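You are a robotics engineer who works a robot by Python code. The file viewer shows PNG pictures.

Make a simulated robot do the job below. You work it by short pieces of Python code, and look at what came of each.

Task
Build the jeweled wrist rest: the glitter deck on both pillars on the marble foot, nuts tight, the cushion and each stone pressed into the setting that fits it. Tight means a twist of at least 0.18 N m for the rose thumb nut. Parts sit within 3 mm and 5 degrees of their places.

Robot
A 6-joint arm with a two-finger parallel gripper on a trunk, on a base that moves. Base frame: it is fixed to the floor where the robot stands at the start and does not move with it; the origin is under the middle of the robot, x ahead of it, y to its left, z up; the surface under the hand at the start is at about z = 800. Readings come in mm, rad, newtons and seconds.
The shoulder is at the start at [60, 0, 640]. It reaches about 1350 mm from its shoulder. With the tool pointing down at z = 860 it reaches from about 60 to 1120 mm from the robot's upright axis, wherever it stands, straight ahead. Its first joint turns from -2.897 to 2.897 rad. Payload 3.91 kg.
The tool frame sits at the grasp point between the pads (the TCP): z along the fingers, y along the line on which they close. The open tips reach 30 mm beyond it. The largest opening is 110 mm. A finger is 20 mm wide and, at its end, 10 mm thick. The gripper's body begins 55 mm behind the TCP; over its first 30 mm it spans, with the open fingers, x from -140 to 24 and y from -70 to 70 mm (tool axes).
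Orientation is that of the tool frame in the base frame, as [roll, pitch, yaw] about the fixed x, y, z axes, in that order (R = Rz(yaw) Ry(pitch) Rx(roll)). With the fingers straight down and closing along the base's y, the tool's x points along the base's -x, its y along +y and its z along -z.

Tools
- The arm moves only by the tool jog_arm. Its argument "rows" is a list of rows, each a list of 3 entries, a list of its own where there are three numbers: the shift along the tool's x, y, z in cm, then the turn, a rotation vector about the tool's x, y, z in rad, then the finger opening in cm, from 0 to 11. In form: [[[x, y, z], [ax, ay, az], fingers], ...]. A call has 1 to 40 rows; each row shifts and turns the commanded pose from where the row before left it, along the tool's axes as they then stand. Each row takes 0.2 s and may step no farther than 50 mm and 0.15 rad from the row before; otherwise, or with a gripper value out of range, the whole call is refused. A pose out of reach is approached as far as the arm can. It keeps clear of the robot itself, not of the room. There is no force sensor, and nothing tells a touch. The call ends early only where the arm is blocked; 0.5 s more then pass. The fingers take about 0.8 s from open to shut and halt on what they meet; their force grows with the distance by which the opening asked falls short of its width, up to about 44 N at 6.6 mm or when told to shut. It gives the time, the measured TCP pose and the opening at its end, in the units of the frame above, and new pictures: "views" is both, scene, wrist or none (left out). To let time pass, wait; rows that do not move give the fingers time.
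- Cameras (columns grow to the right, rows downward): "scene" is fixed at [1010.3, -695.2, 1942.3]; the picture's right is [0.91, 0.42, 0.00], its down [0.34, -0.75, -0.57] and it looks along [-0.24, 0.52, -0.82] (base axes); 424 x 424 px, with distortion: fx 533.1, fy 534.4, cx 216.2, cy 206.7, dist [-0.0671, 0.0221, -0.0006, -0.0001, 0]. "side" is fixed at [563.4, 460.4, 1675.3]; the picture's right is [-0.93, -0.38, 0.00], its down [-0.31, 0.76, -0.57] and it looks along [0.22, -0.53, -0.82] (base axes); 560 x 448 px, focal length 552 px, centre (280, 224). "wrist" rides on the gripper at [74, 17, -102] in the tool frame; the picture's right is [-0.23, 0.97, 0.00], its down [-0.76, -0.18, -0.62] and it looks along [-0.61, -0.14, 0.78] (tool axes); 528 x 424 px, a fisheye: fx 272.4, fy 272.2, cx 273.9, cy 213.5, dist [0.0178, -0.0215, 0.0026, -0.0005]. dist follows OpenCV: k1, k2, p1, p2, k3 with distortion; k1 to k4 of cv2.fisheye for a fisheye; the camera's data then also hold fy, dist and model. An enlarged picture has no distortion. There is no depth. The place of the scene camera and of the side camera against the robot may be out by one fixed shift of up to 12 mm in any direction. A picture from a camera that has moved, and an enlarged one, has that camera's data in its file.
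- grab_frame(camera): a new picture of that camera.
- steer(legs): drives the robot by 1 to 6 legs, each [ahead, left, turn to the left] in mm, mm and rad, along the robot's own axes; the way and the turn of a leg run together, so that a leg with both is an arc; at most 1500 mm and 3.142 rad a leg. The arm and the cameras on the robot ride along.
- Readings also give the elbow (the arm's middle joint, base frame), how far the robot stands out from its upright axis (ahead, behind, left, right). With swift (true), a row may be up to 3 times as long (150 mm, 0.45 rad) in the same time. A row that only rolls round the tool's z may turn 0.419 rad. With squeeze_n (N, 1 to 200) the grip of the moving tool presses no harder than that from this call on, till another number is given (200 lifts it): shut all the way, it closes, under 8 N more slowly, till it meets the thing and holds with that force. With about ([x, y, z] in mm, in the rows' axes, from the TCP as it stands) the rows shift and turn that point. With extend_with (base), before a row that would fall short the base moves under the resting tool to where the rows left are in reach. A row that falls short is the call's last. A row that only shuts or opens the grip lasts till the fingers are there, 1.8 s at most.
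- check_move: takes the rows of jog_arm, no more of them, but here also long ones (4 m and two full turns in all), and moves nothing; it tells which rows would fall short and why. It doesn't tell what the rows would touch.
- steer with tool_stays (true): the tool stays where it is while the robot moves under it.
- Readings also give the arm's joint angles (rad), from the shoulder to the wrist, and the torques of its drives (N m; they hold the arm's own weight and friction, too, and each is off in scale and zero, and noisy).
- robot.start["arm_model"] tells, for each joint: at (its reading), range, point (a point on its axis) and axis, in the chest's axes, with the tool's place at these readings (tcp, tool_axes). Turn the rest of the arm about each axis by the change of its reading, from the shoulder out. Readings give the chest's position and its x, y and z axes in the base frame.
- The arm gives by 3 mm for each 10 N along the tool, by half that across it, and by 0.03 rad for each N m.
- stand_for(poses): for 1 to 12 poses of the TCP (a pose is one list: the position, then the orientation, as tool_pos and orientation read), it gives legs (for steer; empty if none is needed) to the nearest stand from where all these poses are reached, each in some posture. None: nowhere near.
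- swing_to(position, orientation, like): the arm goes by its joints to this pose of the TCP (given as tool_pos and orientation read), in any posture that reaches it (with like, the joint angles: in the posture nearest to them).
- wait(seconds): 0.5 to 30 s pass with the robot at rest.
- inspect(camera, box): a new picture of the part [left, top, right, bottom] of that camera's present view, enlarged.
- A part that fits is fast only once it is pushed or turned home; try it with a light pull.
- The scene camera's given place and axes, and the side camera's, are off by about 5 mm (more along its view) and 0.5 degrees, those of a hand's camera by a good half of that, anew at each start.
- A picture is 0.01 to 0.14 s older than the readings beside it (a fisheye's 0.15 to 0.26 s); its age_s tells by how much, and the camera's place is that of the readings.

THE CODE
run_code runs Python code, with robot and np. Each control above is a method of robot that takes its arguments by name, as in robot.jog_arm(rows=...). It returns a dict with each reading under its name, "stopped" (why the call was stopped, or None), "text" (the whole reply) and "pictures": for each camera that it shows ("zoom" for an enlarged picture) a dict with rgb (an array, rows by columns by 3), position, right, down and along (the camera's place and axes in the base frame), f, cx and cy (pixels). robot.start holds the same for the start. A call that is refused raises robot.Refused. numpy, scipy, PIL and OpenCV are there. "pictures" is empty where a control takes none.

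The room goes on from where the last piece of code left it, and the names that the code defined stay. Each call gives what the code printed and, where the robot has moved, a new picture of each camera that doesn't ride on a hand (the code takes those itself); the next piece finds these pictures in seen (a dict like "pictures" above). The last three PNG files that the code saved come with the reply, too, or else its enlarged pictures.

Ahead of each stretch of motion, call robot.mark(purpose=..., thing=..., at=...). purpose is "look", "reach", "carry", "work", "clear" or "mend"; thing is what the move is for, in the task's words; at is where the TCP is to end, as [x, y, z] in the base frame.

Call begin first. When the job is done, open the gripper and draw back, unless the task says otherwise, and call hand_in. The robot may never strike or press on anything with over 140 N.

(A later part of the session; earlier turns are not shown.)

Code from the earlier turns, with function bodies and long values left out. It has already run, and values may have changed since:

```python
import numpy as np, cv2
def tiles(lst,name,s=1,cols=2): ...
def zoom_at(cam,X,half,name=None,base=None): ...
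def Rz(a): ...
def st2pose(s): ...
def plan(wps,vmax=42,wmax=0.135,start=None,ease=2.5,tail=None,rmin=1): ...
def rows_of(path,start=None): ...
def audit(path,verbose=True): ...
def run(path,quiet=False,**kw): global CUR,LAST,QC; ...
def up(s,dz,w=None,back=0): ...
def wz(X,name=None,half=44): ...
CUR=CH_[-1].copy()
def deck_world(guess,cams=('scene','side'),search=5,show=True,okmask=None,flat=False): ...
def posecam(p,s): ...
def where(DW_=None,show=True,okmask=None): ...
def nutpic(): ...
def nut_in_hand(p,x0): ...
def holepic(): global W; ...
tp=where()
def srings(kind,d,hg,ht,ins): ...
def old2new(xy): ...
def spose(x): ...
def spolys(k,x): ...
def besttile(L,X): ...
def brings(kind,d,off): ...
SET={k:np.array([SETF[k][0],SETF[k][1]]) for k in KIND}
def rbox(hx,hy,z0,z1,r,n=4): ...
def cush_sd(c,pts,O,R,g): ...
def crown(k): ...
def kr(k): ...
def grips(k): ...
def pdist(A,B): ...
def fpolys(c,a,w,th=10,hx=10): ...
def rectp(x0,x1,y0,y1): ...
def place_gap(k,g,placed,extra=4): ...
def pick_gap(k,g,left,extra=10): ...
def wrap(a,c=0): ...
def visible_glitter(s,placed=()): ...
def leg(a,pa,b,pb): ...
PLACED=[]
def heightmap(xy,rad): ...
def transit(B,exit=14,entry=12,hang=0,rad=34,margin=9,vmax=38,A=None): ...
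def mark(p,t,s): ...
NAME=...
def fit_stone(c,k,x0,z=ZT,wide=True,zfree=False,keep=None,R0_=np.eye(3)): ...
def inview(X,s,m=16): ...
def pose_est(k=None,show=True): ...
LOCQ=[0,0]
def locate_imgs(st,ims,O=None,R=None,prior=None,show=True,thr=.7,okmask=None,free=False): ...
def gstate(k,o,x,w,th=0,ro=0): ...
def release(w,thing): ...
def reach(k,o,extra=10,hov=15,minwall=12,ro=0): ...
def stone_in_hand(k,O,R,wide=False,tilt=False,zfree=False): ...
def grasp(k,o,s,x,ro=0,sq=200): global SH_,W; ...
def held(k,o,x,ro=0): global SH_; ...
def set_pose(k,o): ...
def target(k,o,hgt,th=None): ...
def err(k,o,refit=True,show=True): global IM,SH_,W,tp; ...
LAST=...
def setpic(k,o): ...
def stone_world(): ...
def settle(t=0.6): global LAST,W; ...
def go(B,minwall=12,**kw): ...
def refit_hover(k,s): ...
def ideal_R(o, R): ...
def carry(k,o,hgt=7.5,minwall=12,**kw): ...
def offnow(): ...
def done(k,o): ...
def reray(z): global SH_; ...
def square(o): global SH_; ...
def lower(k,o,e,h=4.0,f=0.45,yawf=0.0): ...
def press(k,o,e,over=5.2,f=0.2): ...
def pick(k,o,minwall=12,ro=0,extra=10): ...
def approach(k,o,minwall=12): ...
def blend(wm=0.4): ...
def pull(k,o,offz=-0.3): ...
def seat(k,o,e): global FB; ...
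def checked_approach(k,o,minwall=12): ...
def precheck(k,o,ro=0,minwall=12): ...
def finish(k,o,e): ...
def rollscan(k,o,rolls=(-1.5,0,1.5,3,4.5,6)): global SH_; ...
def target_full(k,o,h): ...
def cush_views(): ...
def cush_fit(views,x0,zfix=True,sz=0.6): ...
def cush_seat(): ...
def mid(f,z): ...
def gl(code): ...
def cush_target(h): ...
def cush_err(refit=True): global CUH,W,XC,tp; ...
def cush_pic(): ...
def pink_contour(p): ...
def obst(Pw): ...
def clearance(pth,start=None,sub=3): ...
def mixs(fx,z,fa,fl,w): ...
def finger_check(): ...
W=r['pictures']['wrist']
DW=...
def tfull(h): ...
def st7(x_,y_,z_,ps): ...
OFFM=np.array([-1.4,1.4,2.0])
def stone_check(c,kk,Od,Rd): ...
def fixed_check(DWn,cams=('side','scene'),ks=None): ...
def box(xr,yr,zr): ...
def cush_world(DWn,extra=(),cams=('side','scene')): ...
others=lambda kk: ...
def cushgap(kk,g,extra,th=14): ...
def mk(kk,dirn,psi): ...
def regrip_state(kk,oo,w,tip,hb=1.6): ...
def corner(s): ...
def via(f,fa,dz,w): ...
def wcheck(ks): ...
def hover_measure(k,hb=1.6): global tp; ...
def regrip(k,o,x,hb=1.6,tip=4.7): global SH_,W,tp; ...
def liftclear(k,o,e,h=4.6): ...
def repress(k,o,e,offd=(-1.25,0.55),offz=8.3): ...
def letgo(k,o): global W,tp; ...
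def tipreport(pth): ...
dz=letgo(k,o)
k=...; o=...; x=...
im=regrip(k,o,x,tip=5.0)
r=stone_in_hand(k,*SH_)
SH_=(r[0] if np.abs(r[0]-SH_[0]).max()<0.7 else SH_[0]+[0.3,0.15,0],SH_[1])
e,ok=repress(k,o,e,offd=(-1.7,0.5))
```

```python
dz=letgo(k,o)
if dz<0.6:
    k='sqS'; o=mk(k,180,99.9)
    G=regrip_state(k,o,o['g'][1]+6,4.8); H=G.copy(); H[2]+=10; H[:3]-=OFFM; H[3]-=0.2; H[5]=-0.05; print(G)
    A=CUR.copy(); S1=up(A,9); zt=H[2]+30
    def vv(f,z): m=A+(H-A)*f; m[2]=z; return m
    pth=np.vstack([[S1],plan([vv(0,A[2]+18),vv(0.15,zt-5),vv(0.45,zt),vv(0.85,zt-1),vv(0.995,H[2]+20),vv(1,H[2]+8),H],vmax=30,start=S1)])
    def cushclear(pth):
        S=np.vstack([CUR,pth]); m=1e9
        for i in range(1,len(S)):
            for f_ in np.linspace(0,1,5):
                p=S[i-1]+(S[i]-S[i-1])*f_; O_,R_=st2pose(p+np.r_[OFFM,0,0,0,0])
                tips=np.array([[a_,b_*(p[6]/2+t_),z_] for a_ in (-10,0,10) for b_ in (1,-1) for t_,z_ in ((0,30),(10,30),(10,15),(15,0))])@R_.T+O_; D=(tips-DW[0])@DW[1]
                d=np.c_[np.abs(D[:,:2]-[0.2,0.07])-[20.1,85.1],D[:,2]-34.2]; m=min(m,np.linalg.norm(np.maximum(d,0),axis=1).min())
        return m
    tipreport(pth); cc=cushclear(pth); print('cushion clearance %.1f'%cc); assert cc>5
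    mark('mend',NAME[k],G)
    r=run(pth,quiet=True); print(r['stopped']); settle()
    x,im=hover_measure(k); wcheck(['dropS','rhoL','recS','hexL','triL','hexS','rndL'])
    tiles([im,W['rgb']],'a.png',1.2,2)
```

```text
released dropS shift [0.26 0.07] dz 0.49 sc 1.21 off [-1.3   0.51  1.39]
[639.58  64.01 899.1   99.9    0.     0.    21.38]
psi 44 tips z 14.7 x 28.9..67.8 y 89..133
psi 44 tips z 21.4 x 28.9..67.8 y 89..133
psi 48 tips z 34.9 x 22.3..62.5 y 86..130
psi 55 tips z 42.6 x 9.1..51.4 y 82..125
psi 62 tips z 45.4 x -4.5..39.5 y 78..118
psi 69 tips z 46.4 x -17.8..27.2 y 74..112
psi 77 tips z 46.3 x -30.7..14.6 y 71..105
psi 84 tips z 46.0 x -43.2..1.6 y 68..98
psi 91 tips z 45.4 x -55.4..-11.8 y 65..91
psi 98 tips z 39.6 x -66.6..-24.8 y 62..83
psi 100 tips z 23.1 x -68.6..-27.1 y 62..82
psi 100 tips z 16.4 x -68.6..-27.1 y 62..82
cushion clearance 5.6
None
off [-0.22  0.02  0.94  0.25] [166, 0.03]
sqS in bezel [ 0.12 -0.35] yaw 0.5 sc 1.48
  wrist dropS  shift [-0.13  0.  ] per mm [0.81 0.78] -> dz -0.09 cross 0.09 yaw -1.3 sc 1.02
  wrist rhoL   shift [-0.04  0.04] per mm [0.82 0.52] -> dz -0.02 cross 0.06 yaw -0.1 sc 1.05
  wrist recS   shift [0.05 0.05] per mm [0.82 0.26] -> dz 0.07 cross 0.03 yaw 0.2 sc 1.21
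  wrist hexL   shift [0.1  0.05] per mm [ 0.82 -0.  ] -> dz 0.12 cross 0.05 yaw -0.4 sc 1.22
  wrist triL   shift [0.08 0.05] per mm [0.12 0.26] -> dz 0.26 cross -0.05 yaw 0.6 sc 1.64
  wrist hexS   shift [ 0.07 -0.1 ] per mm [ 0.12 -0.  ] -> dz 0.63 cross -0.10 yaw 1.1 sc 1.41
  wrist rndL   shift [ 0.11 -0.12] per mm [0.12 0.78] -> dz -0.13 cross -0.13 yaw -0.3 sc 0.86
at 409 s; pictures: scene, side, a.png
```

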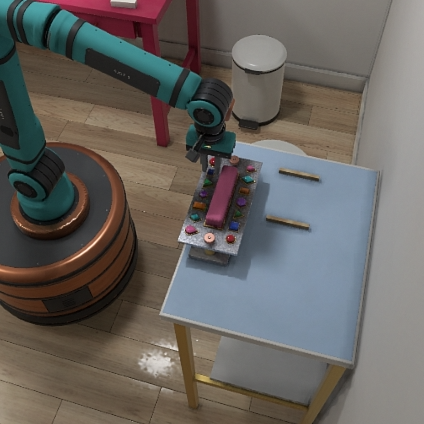

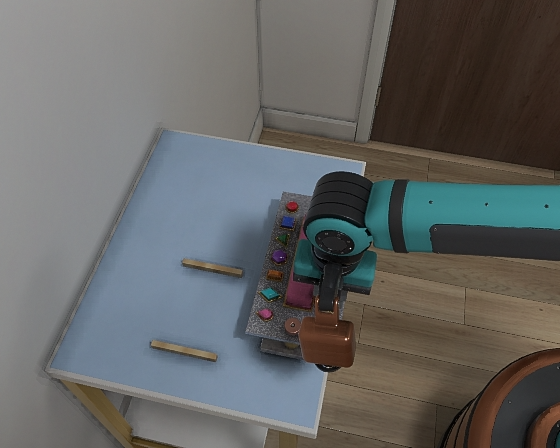

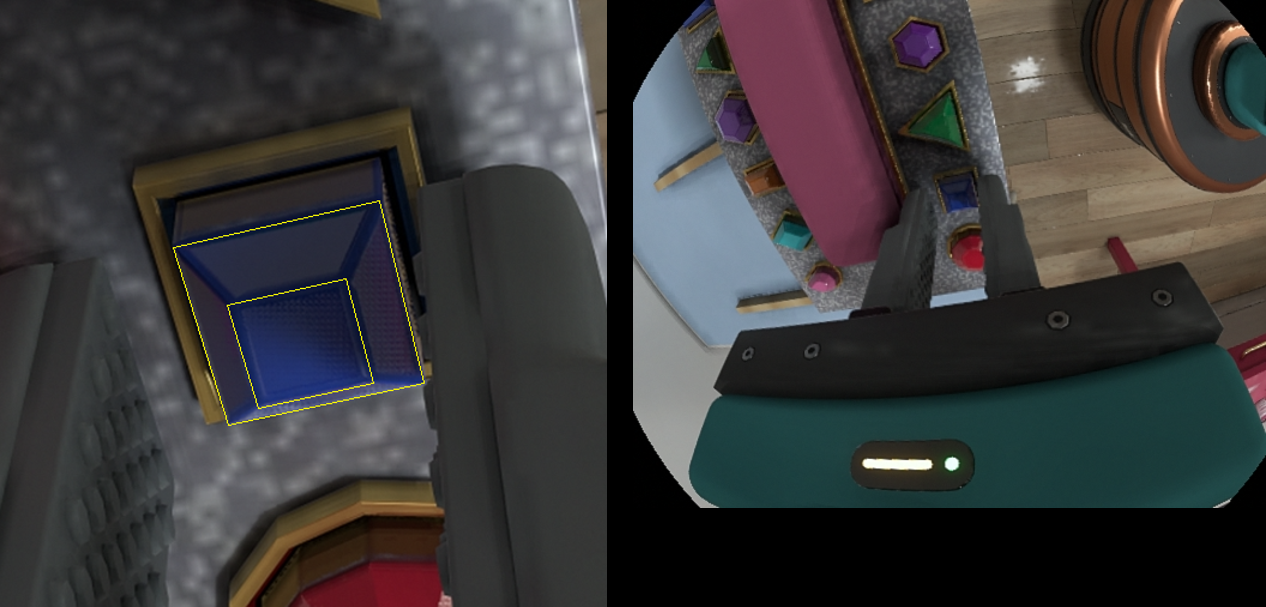

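```python
im=regrip(k,o,x,tip=5.1)
e=err(k,o,refit=False)
if abs(LAST['grip_width']-(o['g'][1]-1.1))<0.6 and SH_[0][2]>33.7: e=liftclear(k,o,e)
tiles([im,setpic(k,o)],'a.png',1.2,2)
```

```text
w 14.1 F [-0.88  0.34  0.54] off [0.06 0.89 1.72] prior [ 0.36 -0.05 35.39] fit [ 0.72 -0.06 35.39] yaw 1.1 sc 0.93
err [ 1.12 -0.52  1.61] yaw 0.0 off [0.06 0.89 1.72 0.21] F [-0.88  0.34  0.54] inhand d [0. 0.] 0.0 sc 0.0 [137, 0.03]
err [ 0.06 -0.99  3.99] yaw 0.0 off [-0.69  0.11 -0.31  0.22] F [-0.4   0.02 -0.73] inhand d [0. 0.] 0.0 sc 0.0 [186, 0.02]
at 411 s; pictures: scene, side, a.png
```

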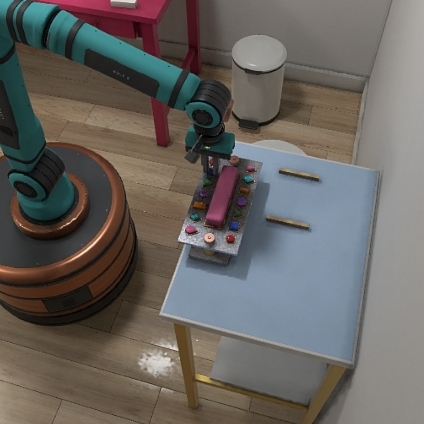

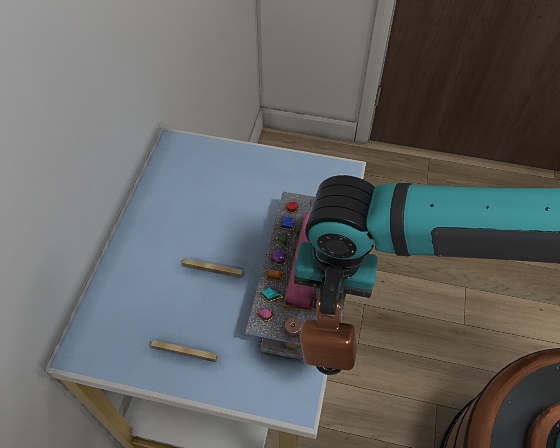

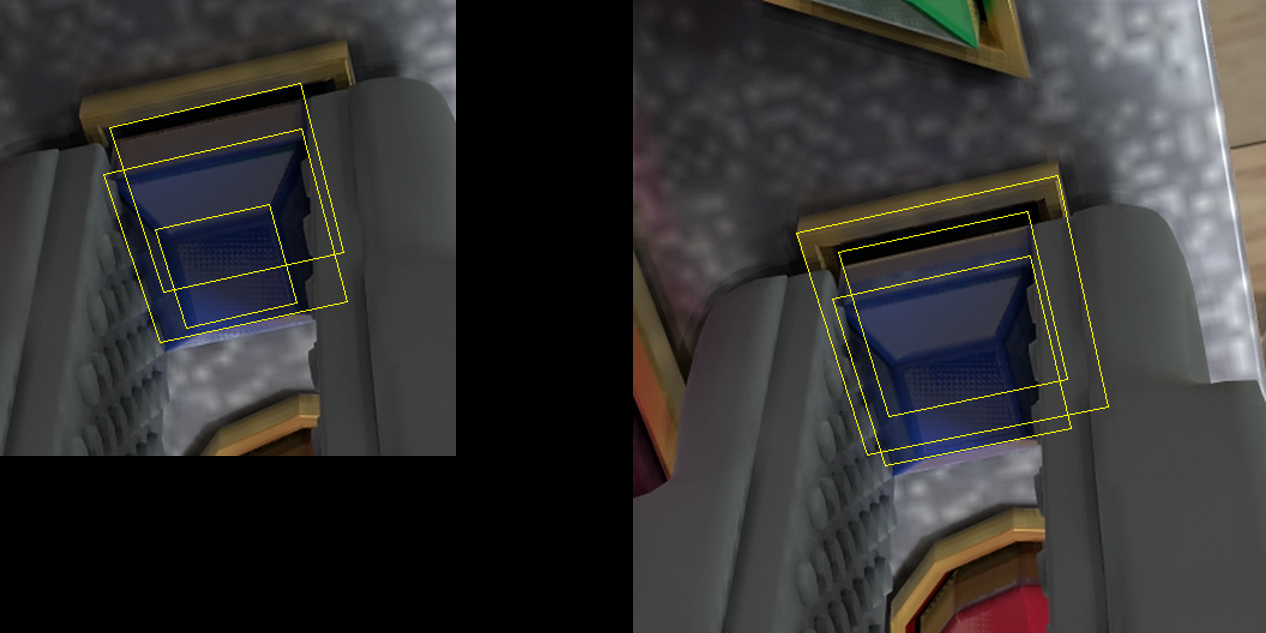

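```python
rs=[stone_in_hand(k,SH_[0]+[dx_,0,0],SH_[1]) for dx_ in (-0.7,-1.0,-1.3)]
for r in rs: print(r[0],'yaw %.1f sc %.2f'%(ideal_R(o,r[1])[1],r[3]))
r=max(rs,key=lambda r:r[3]); assert -1.5<r[0][0]-SH_[0][0]<-0.4
SH_=(r[0],SH_[1]); e=err(k,o,refit=False); im0=setpic(k,o)
e,ok=repress(k,o,e,offd=(-0.5,0.6)); print(ok)
tiles([im0,setpic(k,o)],'a.png',1,2)
```

```text
[-0.32 -0.08 35.39] yaw 0.4 sc 1.06
[-0.32 -0.07 35.39] yaw 0.4 sc 1.02
[-0.33 -0.07 35.39] yaw 0.3 sc 1.10
err [-0.11  0.03  4.  ] yaw 0.0 off [-0.69  0.11 -0.31  0.22] F [-0.4   0.02 -0.73] inhand d [0. 0.] 0.0 sc 0.0 [186, 0.02]
err [0.11 0.21 0.17] yaw 0.0 off [-0.77  0.62  8.07  0.23] F [ 4.46  3.01 15.12] inhand d [0. 0.] 0.0 sc 0.0 [184, 0.02]
err [0.12 0.21 0.17] yaw 0.0 off [-0.76  0.33  2.6   0.23] F [-1.73  2.04  4.23] inhand d [0. 0.] 0.0 sc 0.0 [184, 0.02]
moved [ 0.01 -0.   -0.   -0.  ]
True
at 413 s; pictures: scene, side, a.png
```

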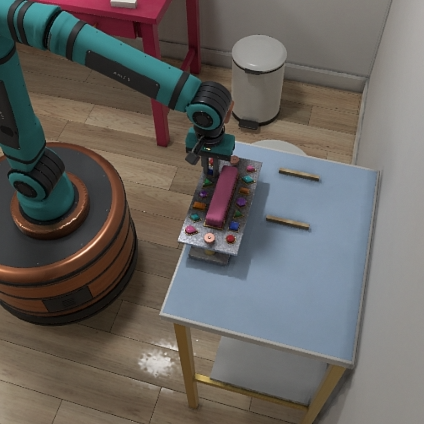

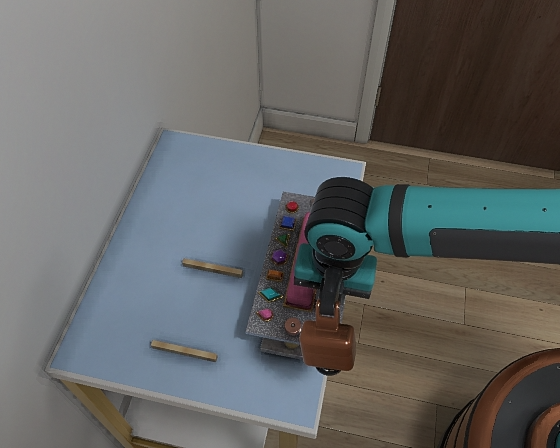

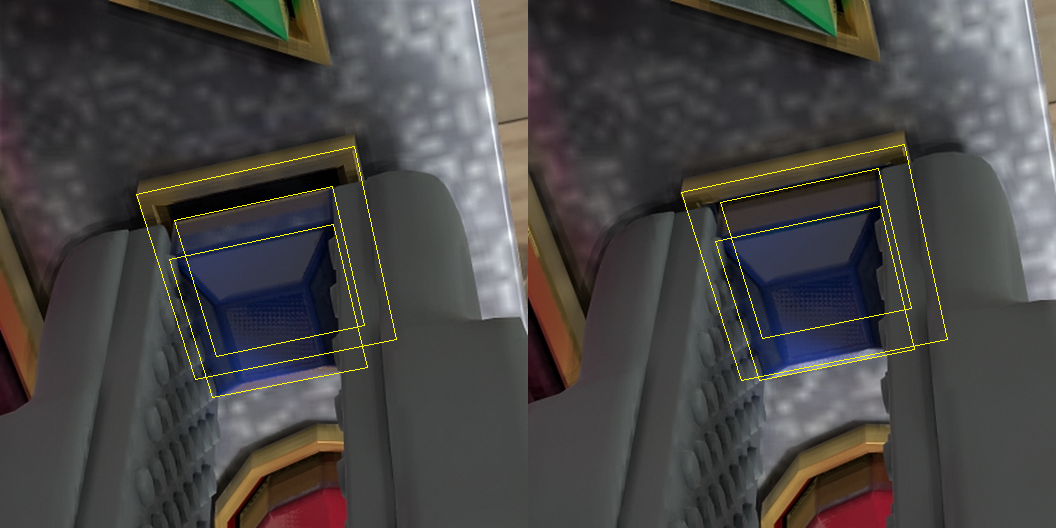

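```python
dz=letgo(k,o)
if dz<0.6:
    A=CUR.copy(); E=A.copy(); E[:3]=[515,50,1040]; E[6]=60
    def vv(f,z,w): m=A+(E-A)*f; m[2]=z; m[6]=w; return m
    S1=up(A,9)
    pth=np.vstack([[S1],plan([vv(0,A[2]+22,A[6]),vv(0.06,A[2]+50,A[6]),vv(0.45,A[2]+105,40),E],vmax=38,start=S1)])
    audit(pth); print(robot.check_move(rows=rows_of(pth))['text'][:100]); cc=cushclear(pth); print('cushion clearance %.1f'%cc); assert cc>1.5
    mark('clear',NAME[k],E)
    r=run(pth,quiet=True,views='wrist'); print(r['stopped'],r['grip_width']); W=r['pictures']['wrist']
    tiles([W['rgb']],'a.png',1.5,1)
```

```text
released sqS shift [ 0.09 -0.25] dz -0.37 sc 1.69 off [-0.31 -0.71  2.68]
rows 9 min wall 376 body-z 160 tip-z 74.9 joint margin 0.49 q end [-0.11 -0.23  1.85 -0.    1.52 -1.63]
every row is in reach
cushion clearance 3.5
None 60.3
at 416 s; pictures: scene, side, a.png
```

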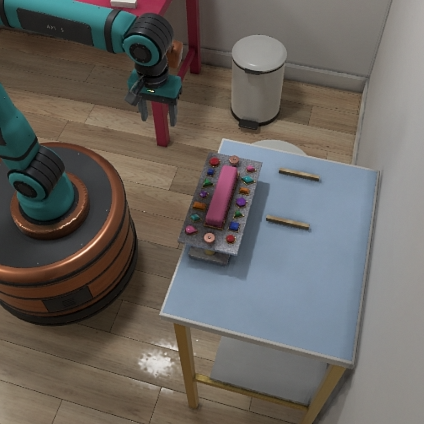

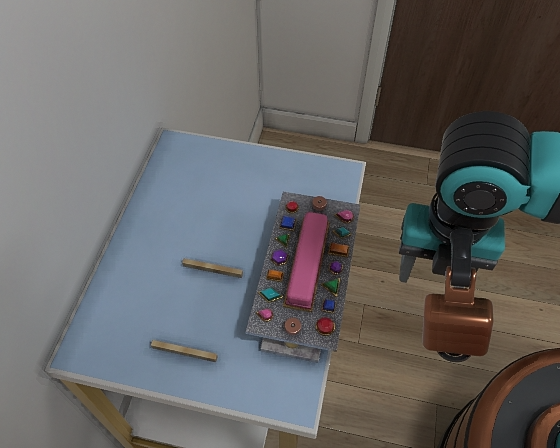

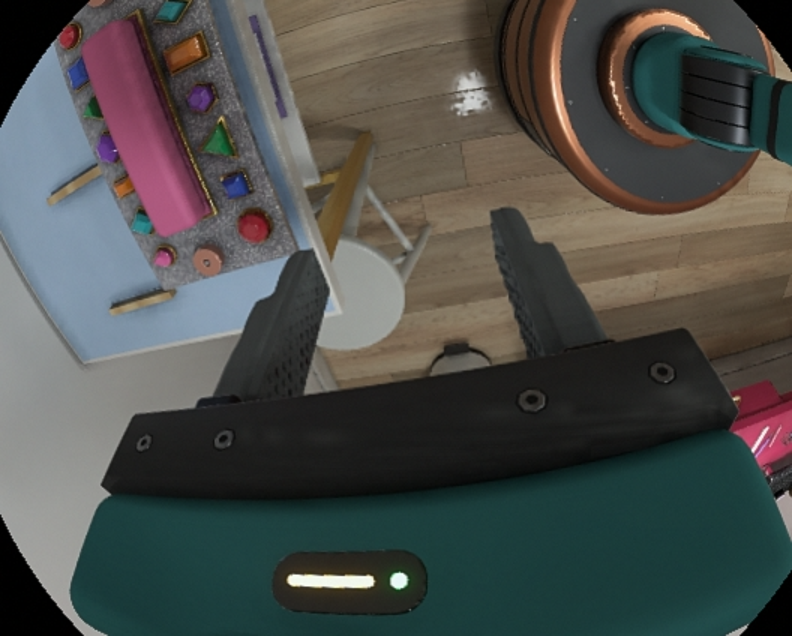

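```python
DWn=deck_world(DW)
FX=fixed_check(DWn)
for kk in PLACED:
    a_,b_=FX['side',kk],FX['scene',kk]
    Am=np.array([[1,0,a_[1][0]],[0,1,a_[1][1]],[1,0,b_[1][0]],[0,1,b_[1][1]]]); sol=np.linalg.lstsq(Am,np.r_[a_[0],b_[0]],rcond=None)[0]
    print('%-6s x %5.2f y %5.2f above seat %5.2f | yaw %4.1f %4.1f | sc %.1f %.1f'%(kk,*sol,a_[2],b_[2],a_[3],b_[3]), np.round(a_[0],2),np.round(b_[0],2))
xc_,_=cush_world(DWn)
Xc=DWn[0]+[0,0,5]
tiles([zoom_at('side',Xc,92),zoom_at('scene',Xc,66)],'a.png',1.8,2)
```

```text
deck world: n [426, 337] med 0.040 O [699.04   1.22 862.69] normal(deg) [ 0. -0.] yaw 9.94
recL   x -0.03 y  0.06 above seat  0.24 | yaw -0.6  0.1 | sc 1.6 1.5 [-0.06 -0.1 ] [-0.06  0.23]
hexS   x -0.10 y  0.02 above seat  0.06 | yaw  1.9  1.2 | sc 1.4 1.6 [-0.01 -0.  ] [-0.21  0.04]
rndS   x -0.03 y  0.16 above seat  0.09 | yaw -0.2  0.4 | sc 1.3 1.4 [0.1  0.12] [-0.16  0.2 ]
triL   x -0.04 y  0.14 above seat  0.13 | yaw  0.2  0.0 | sc 1.5 1.6 [-0.04  0.06] [-0.06  0.23]
dropL  x  0.01 y  0.00 above seat  0.15 | yaw -0.1  0.6 | sc 1.1 1.5 [ 0.06 -0.1 ] [-0.08  0.08]
dropS  x -0.05 y  0.30 above seat -0.05 | yaw -0.7  0.6 | sc 1.3 1.7 [0.12 0.36] [-0.21  0.23]
triS   x -0.35 y  0.21 above seat  0.17 | yaw  0.3 -1.4 | sc 1.5 1.7 [0.02 0.17] [-0.71  0.26]
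hexL   x -0.24 y  0.20 above seat  0.17 | yaw -0.3 -1.2 | sc 1.7 1.8 [0.06 0.15] [-0.55  0.26]
recS   x -0.12 y  0.25 above seat  0.17 | yaw  0.5  0.8 | sc 1.7 1.8 [-0.09  0.16] [-0.15  0.37]
rndL   x -0.17 y  0.14 above seat  0.13 | yaw  0.0  0.5 | sc 1.1 1.4 [-0.19  0.08] [-0.18  0.25]
rhoL   x -0.06 y  0.23 above seat  0.03 | yaw  0.6  1.4 | sc 1.4 1.7 [0.03 0.23] [-0.16  0.23]
rhoS   x -0.19 y -0.04 above seat  0.15 | yaw  0.7  2.1 | sc 1.3 1.6 [-0.02 -0.12] [-0.4   0.02]
sqS    x -0.18 y  0.15 above seat  0.25 | yaw  0.2 -0.0 | sc 1.6 1.8 [-0.15  0.03] [-0.26  0.34]
sqL    x -0.03 y  0.12 above seat  0.35 | yaw -0.0  0.4 | sc 1.6 1.8 [ 0.06 -0.12] [-0.12  0.33]
cushion in deck frame [-0.21 -0.06  1.26] yaw -0.04 [(121, 0.0), (46, -0.08), (121, 0.01), (192, -0.01)]
z alone [1.47]
at 416 s; pictures: none, as the robot has not moved
```

```python
DW=(np.r_[DWn[0][:2],DW[0][2]],Rz(np.arctan2(DWn[1][1,0],DWn[1][0,0])-np.arctan2(DW[1][1,0],DW[1][0,0]))@DW[1])
W=robot.grab_frame(camera='wrist')['pictures']['wrist']; tp=where(show=False); print(tp-CUR,LOCQ)
ex=[]
for bx in ([45,0,145,85],[65,75,165,165]):
    p=robot.inspect(camera='wrist',box=bx)['pictures']['zoom']; ex.append((posecam(p,tp),p))
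xc_,imw=cush_world(DW,ex,cams=())
xc_,_=cush_world(DW,ex)
Xc=DWn[0]+[0,0,5]
tiles([zoom_at('side',Xc,92),zoom_at('scene',Xc,66)],'a.png',1.7,2)
tiles(imw,'b.png',1.4,2)
```

```text
[-3.14  0.64  1.81  0.36 -0.12 -0.    0.  ] [1322, 0.01]
cushion in deck frame [ 0.25 -0.24  0.66] yaw 0.07 [(127, -0.0), (235, 0.0)]
z alone [0.95]
cushion in deck frame [-0.19 -0.07  1.15] yaw 0.02 [(119, 0.01), (44, -0.04), (121, 0.03), (192, 0.0), (127, 0.0), (235, -0.07)]
z alone [1.06]
at 416 s; pictures: a.png, b.png
```

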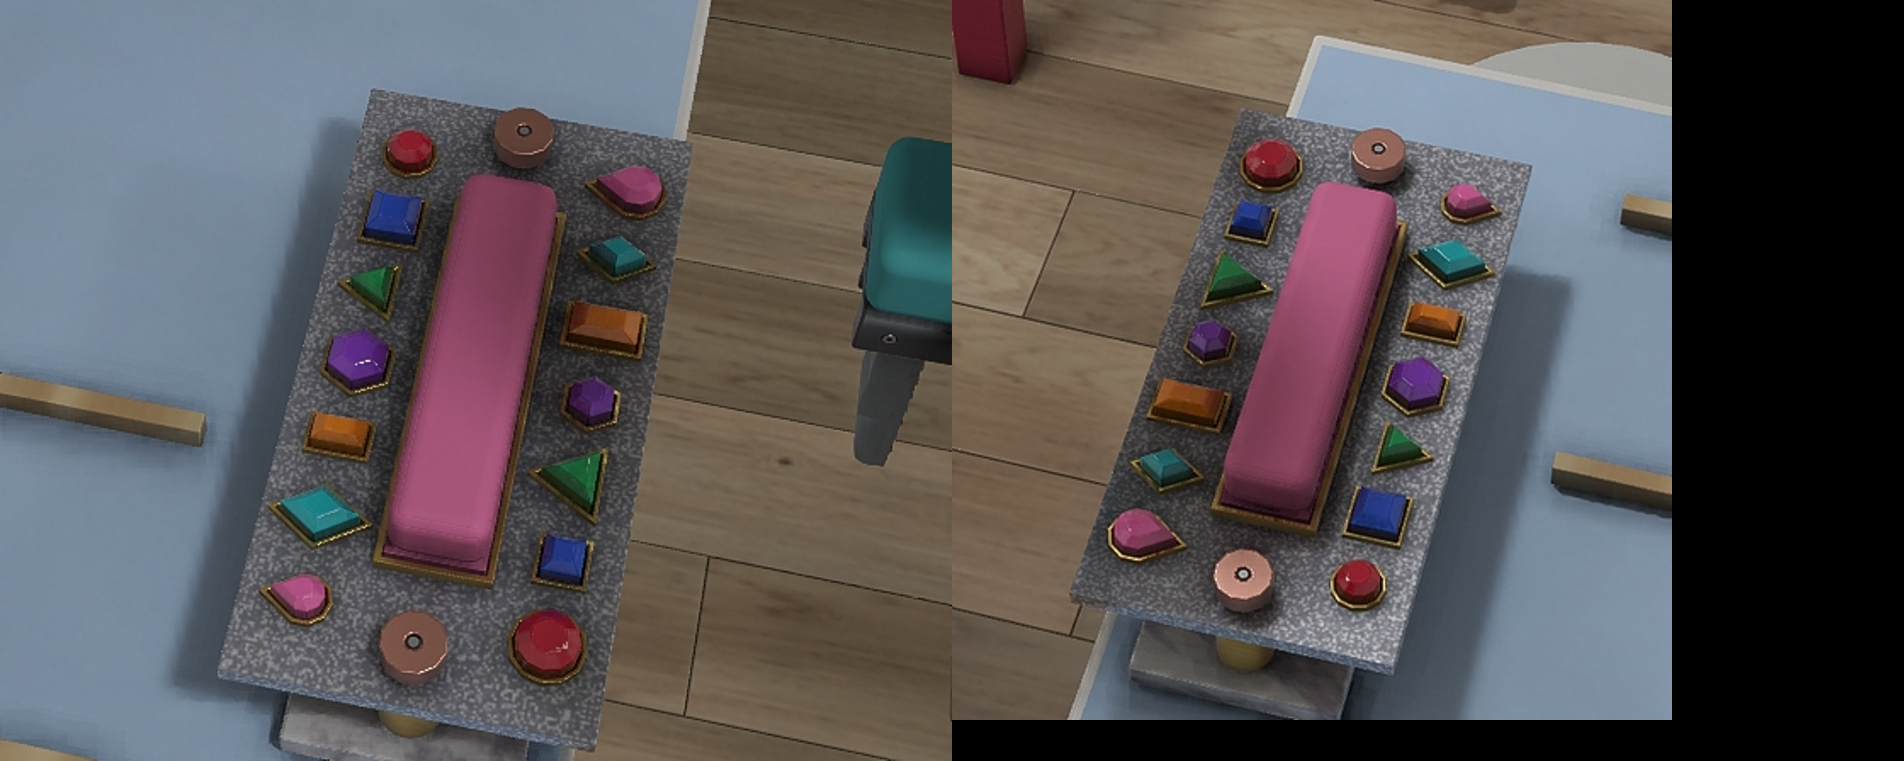

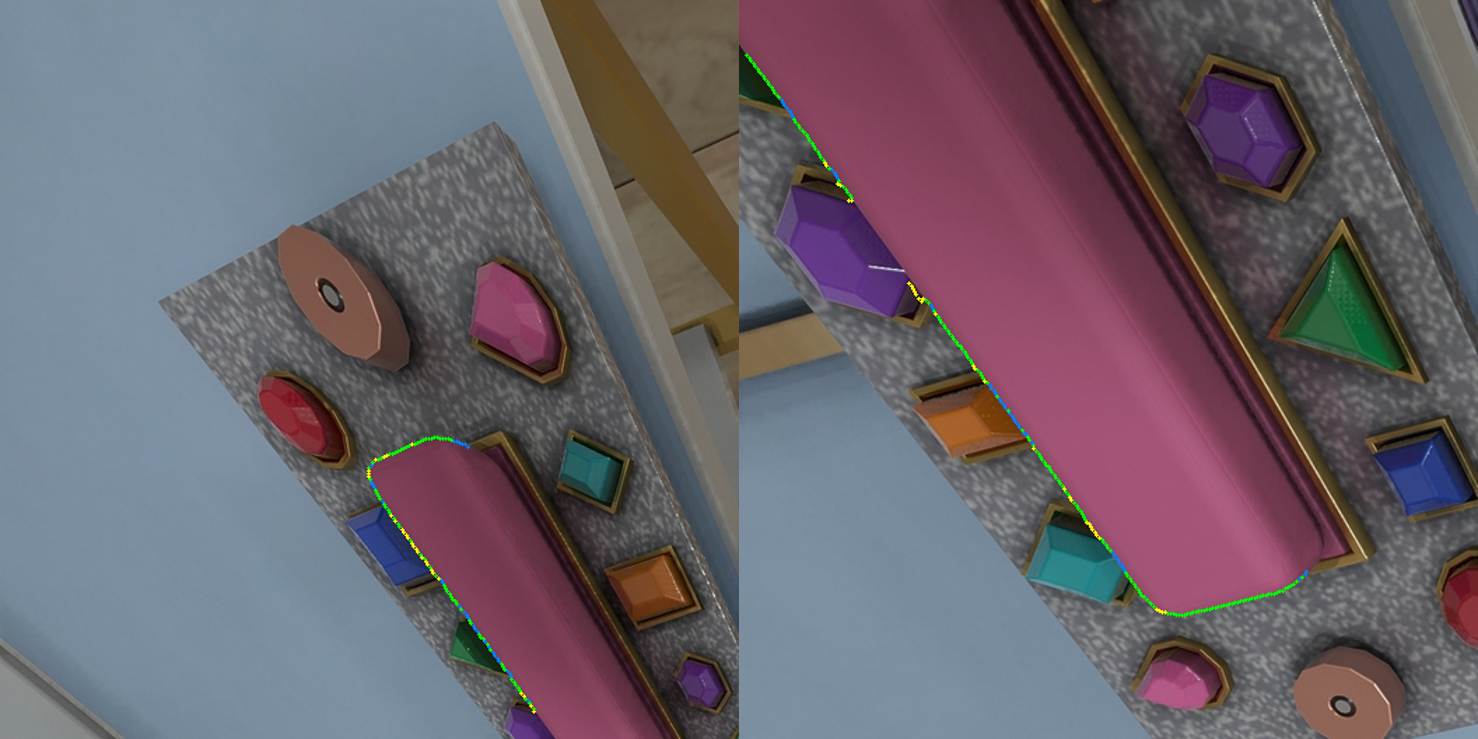

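Request:
hand_in()

```text
Handed in.
```

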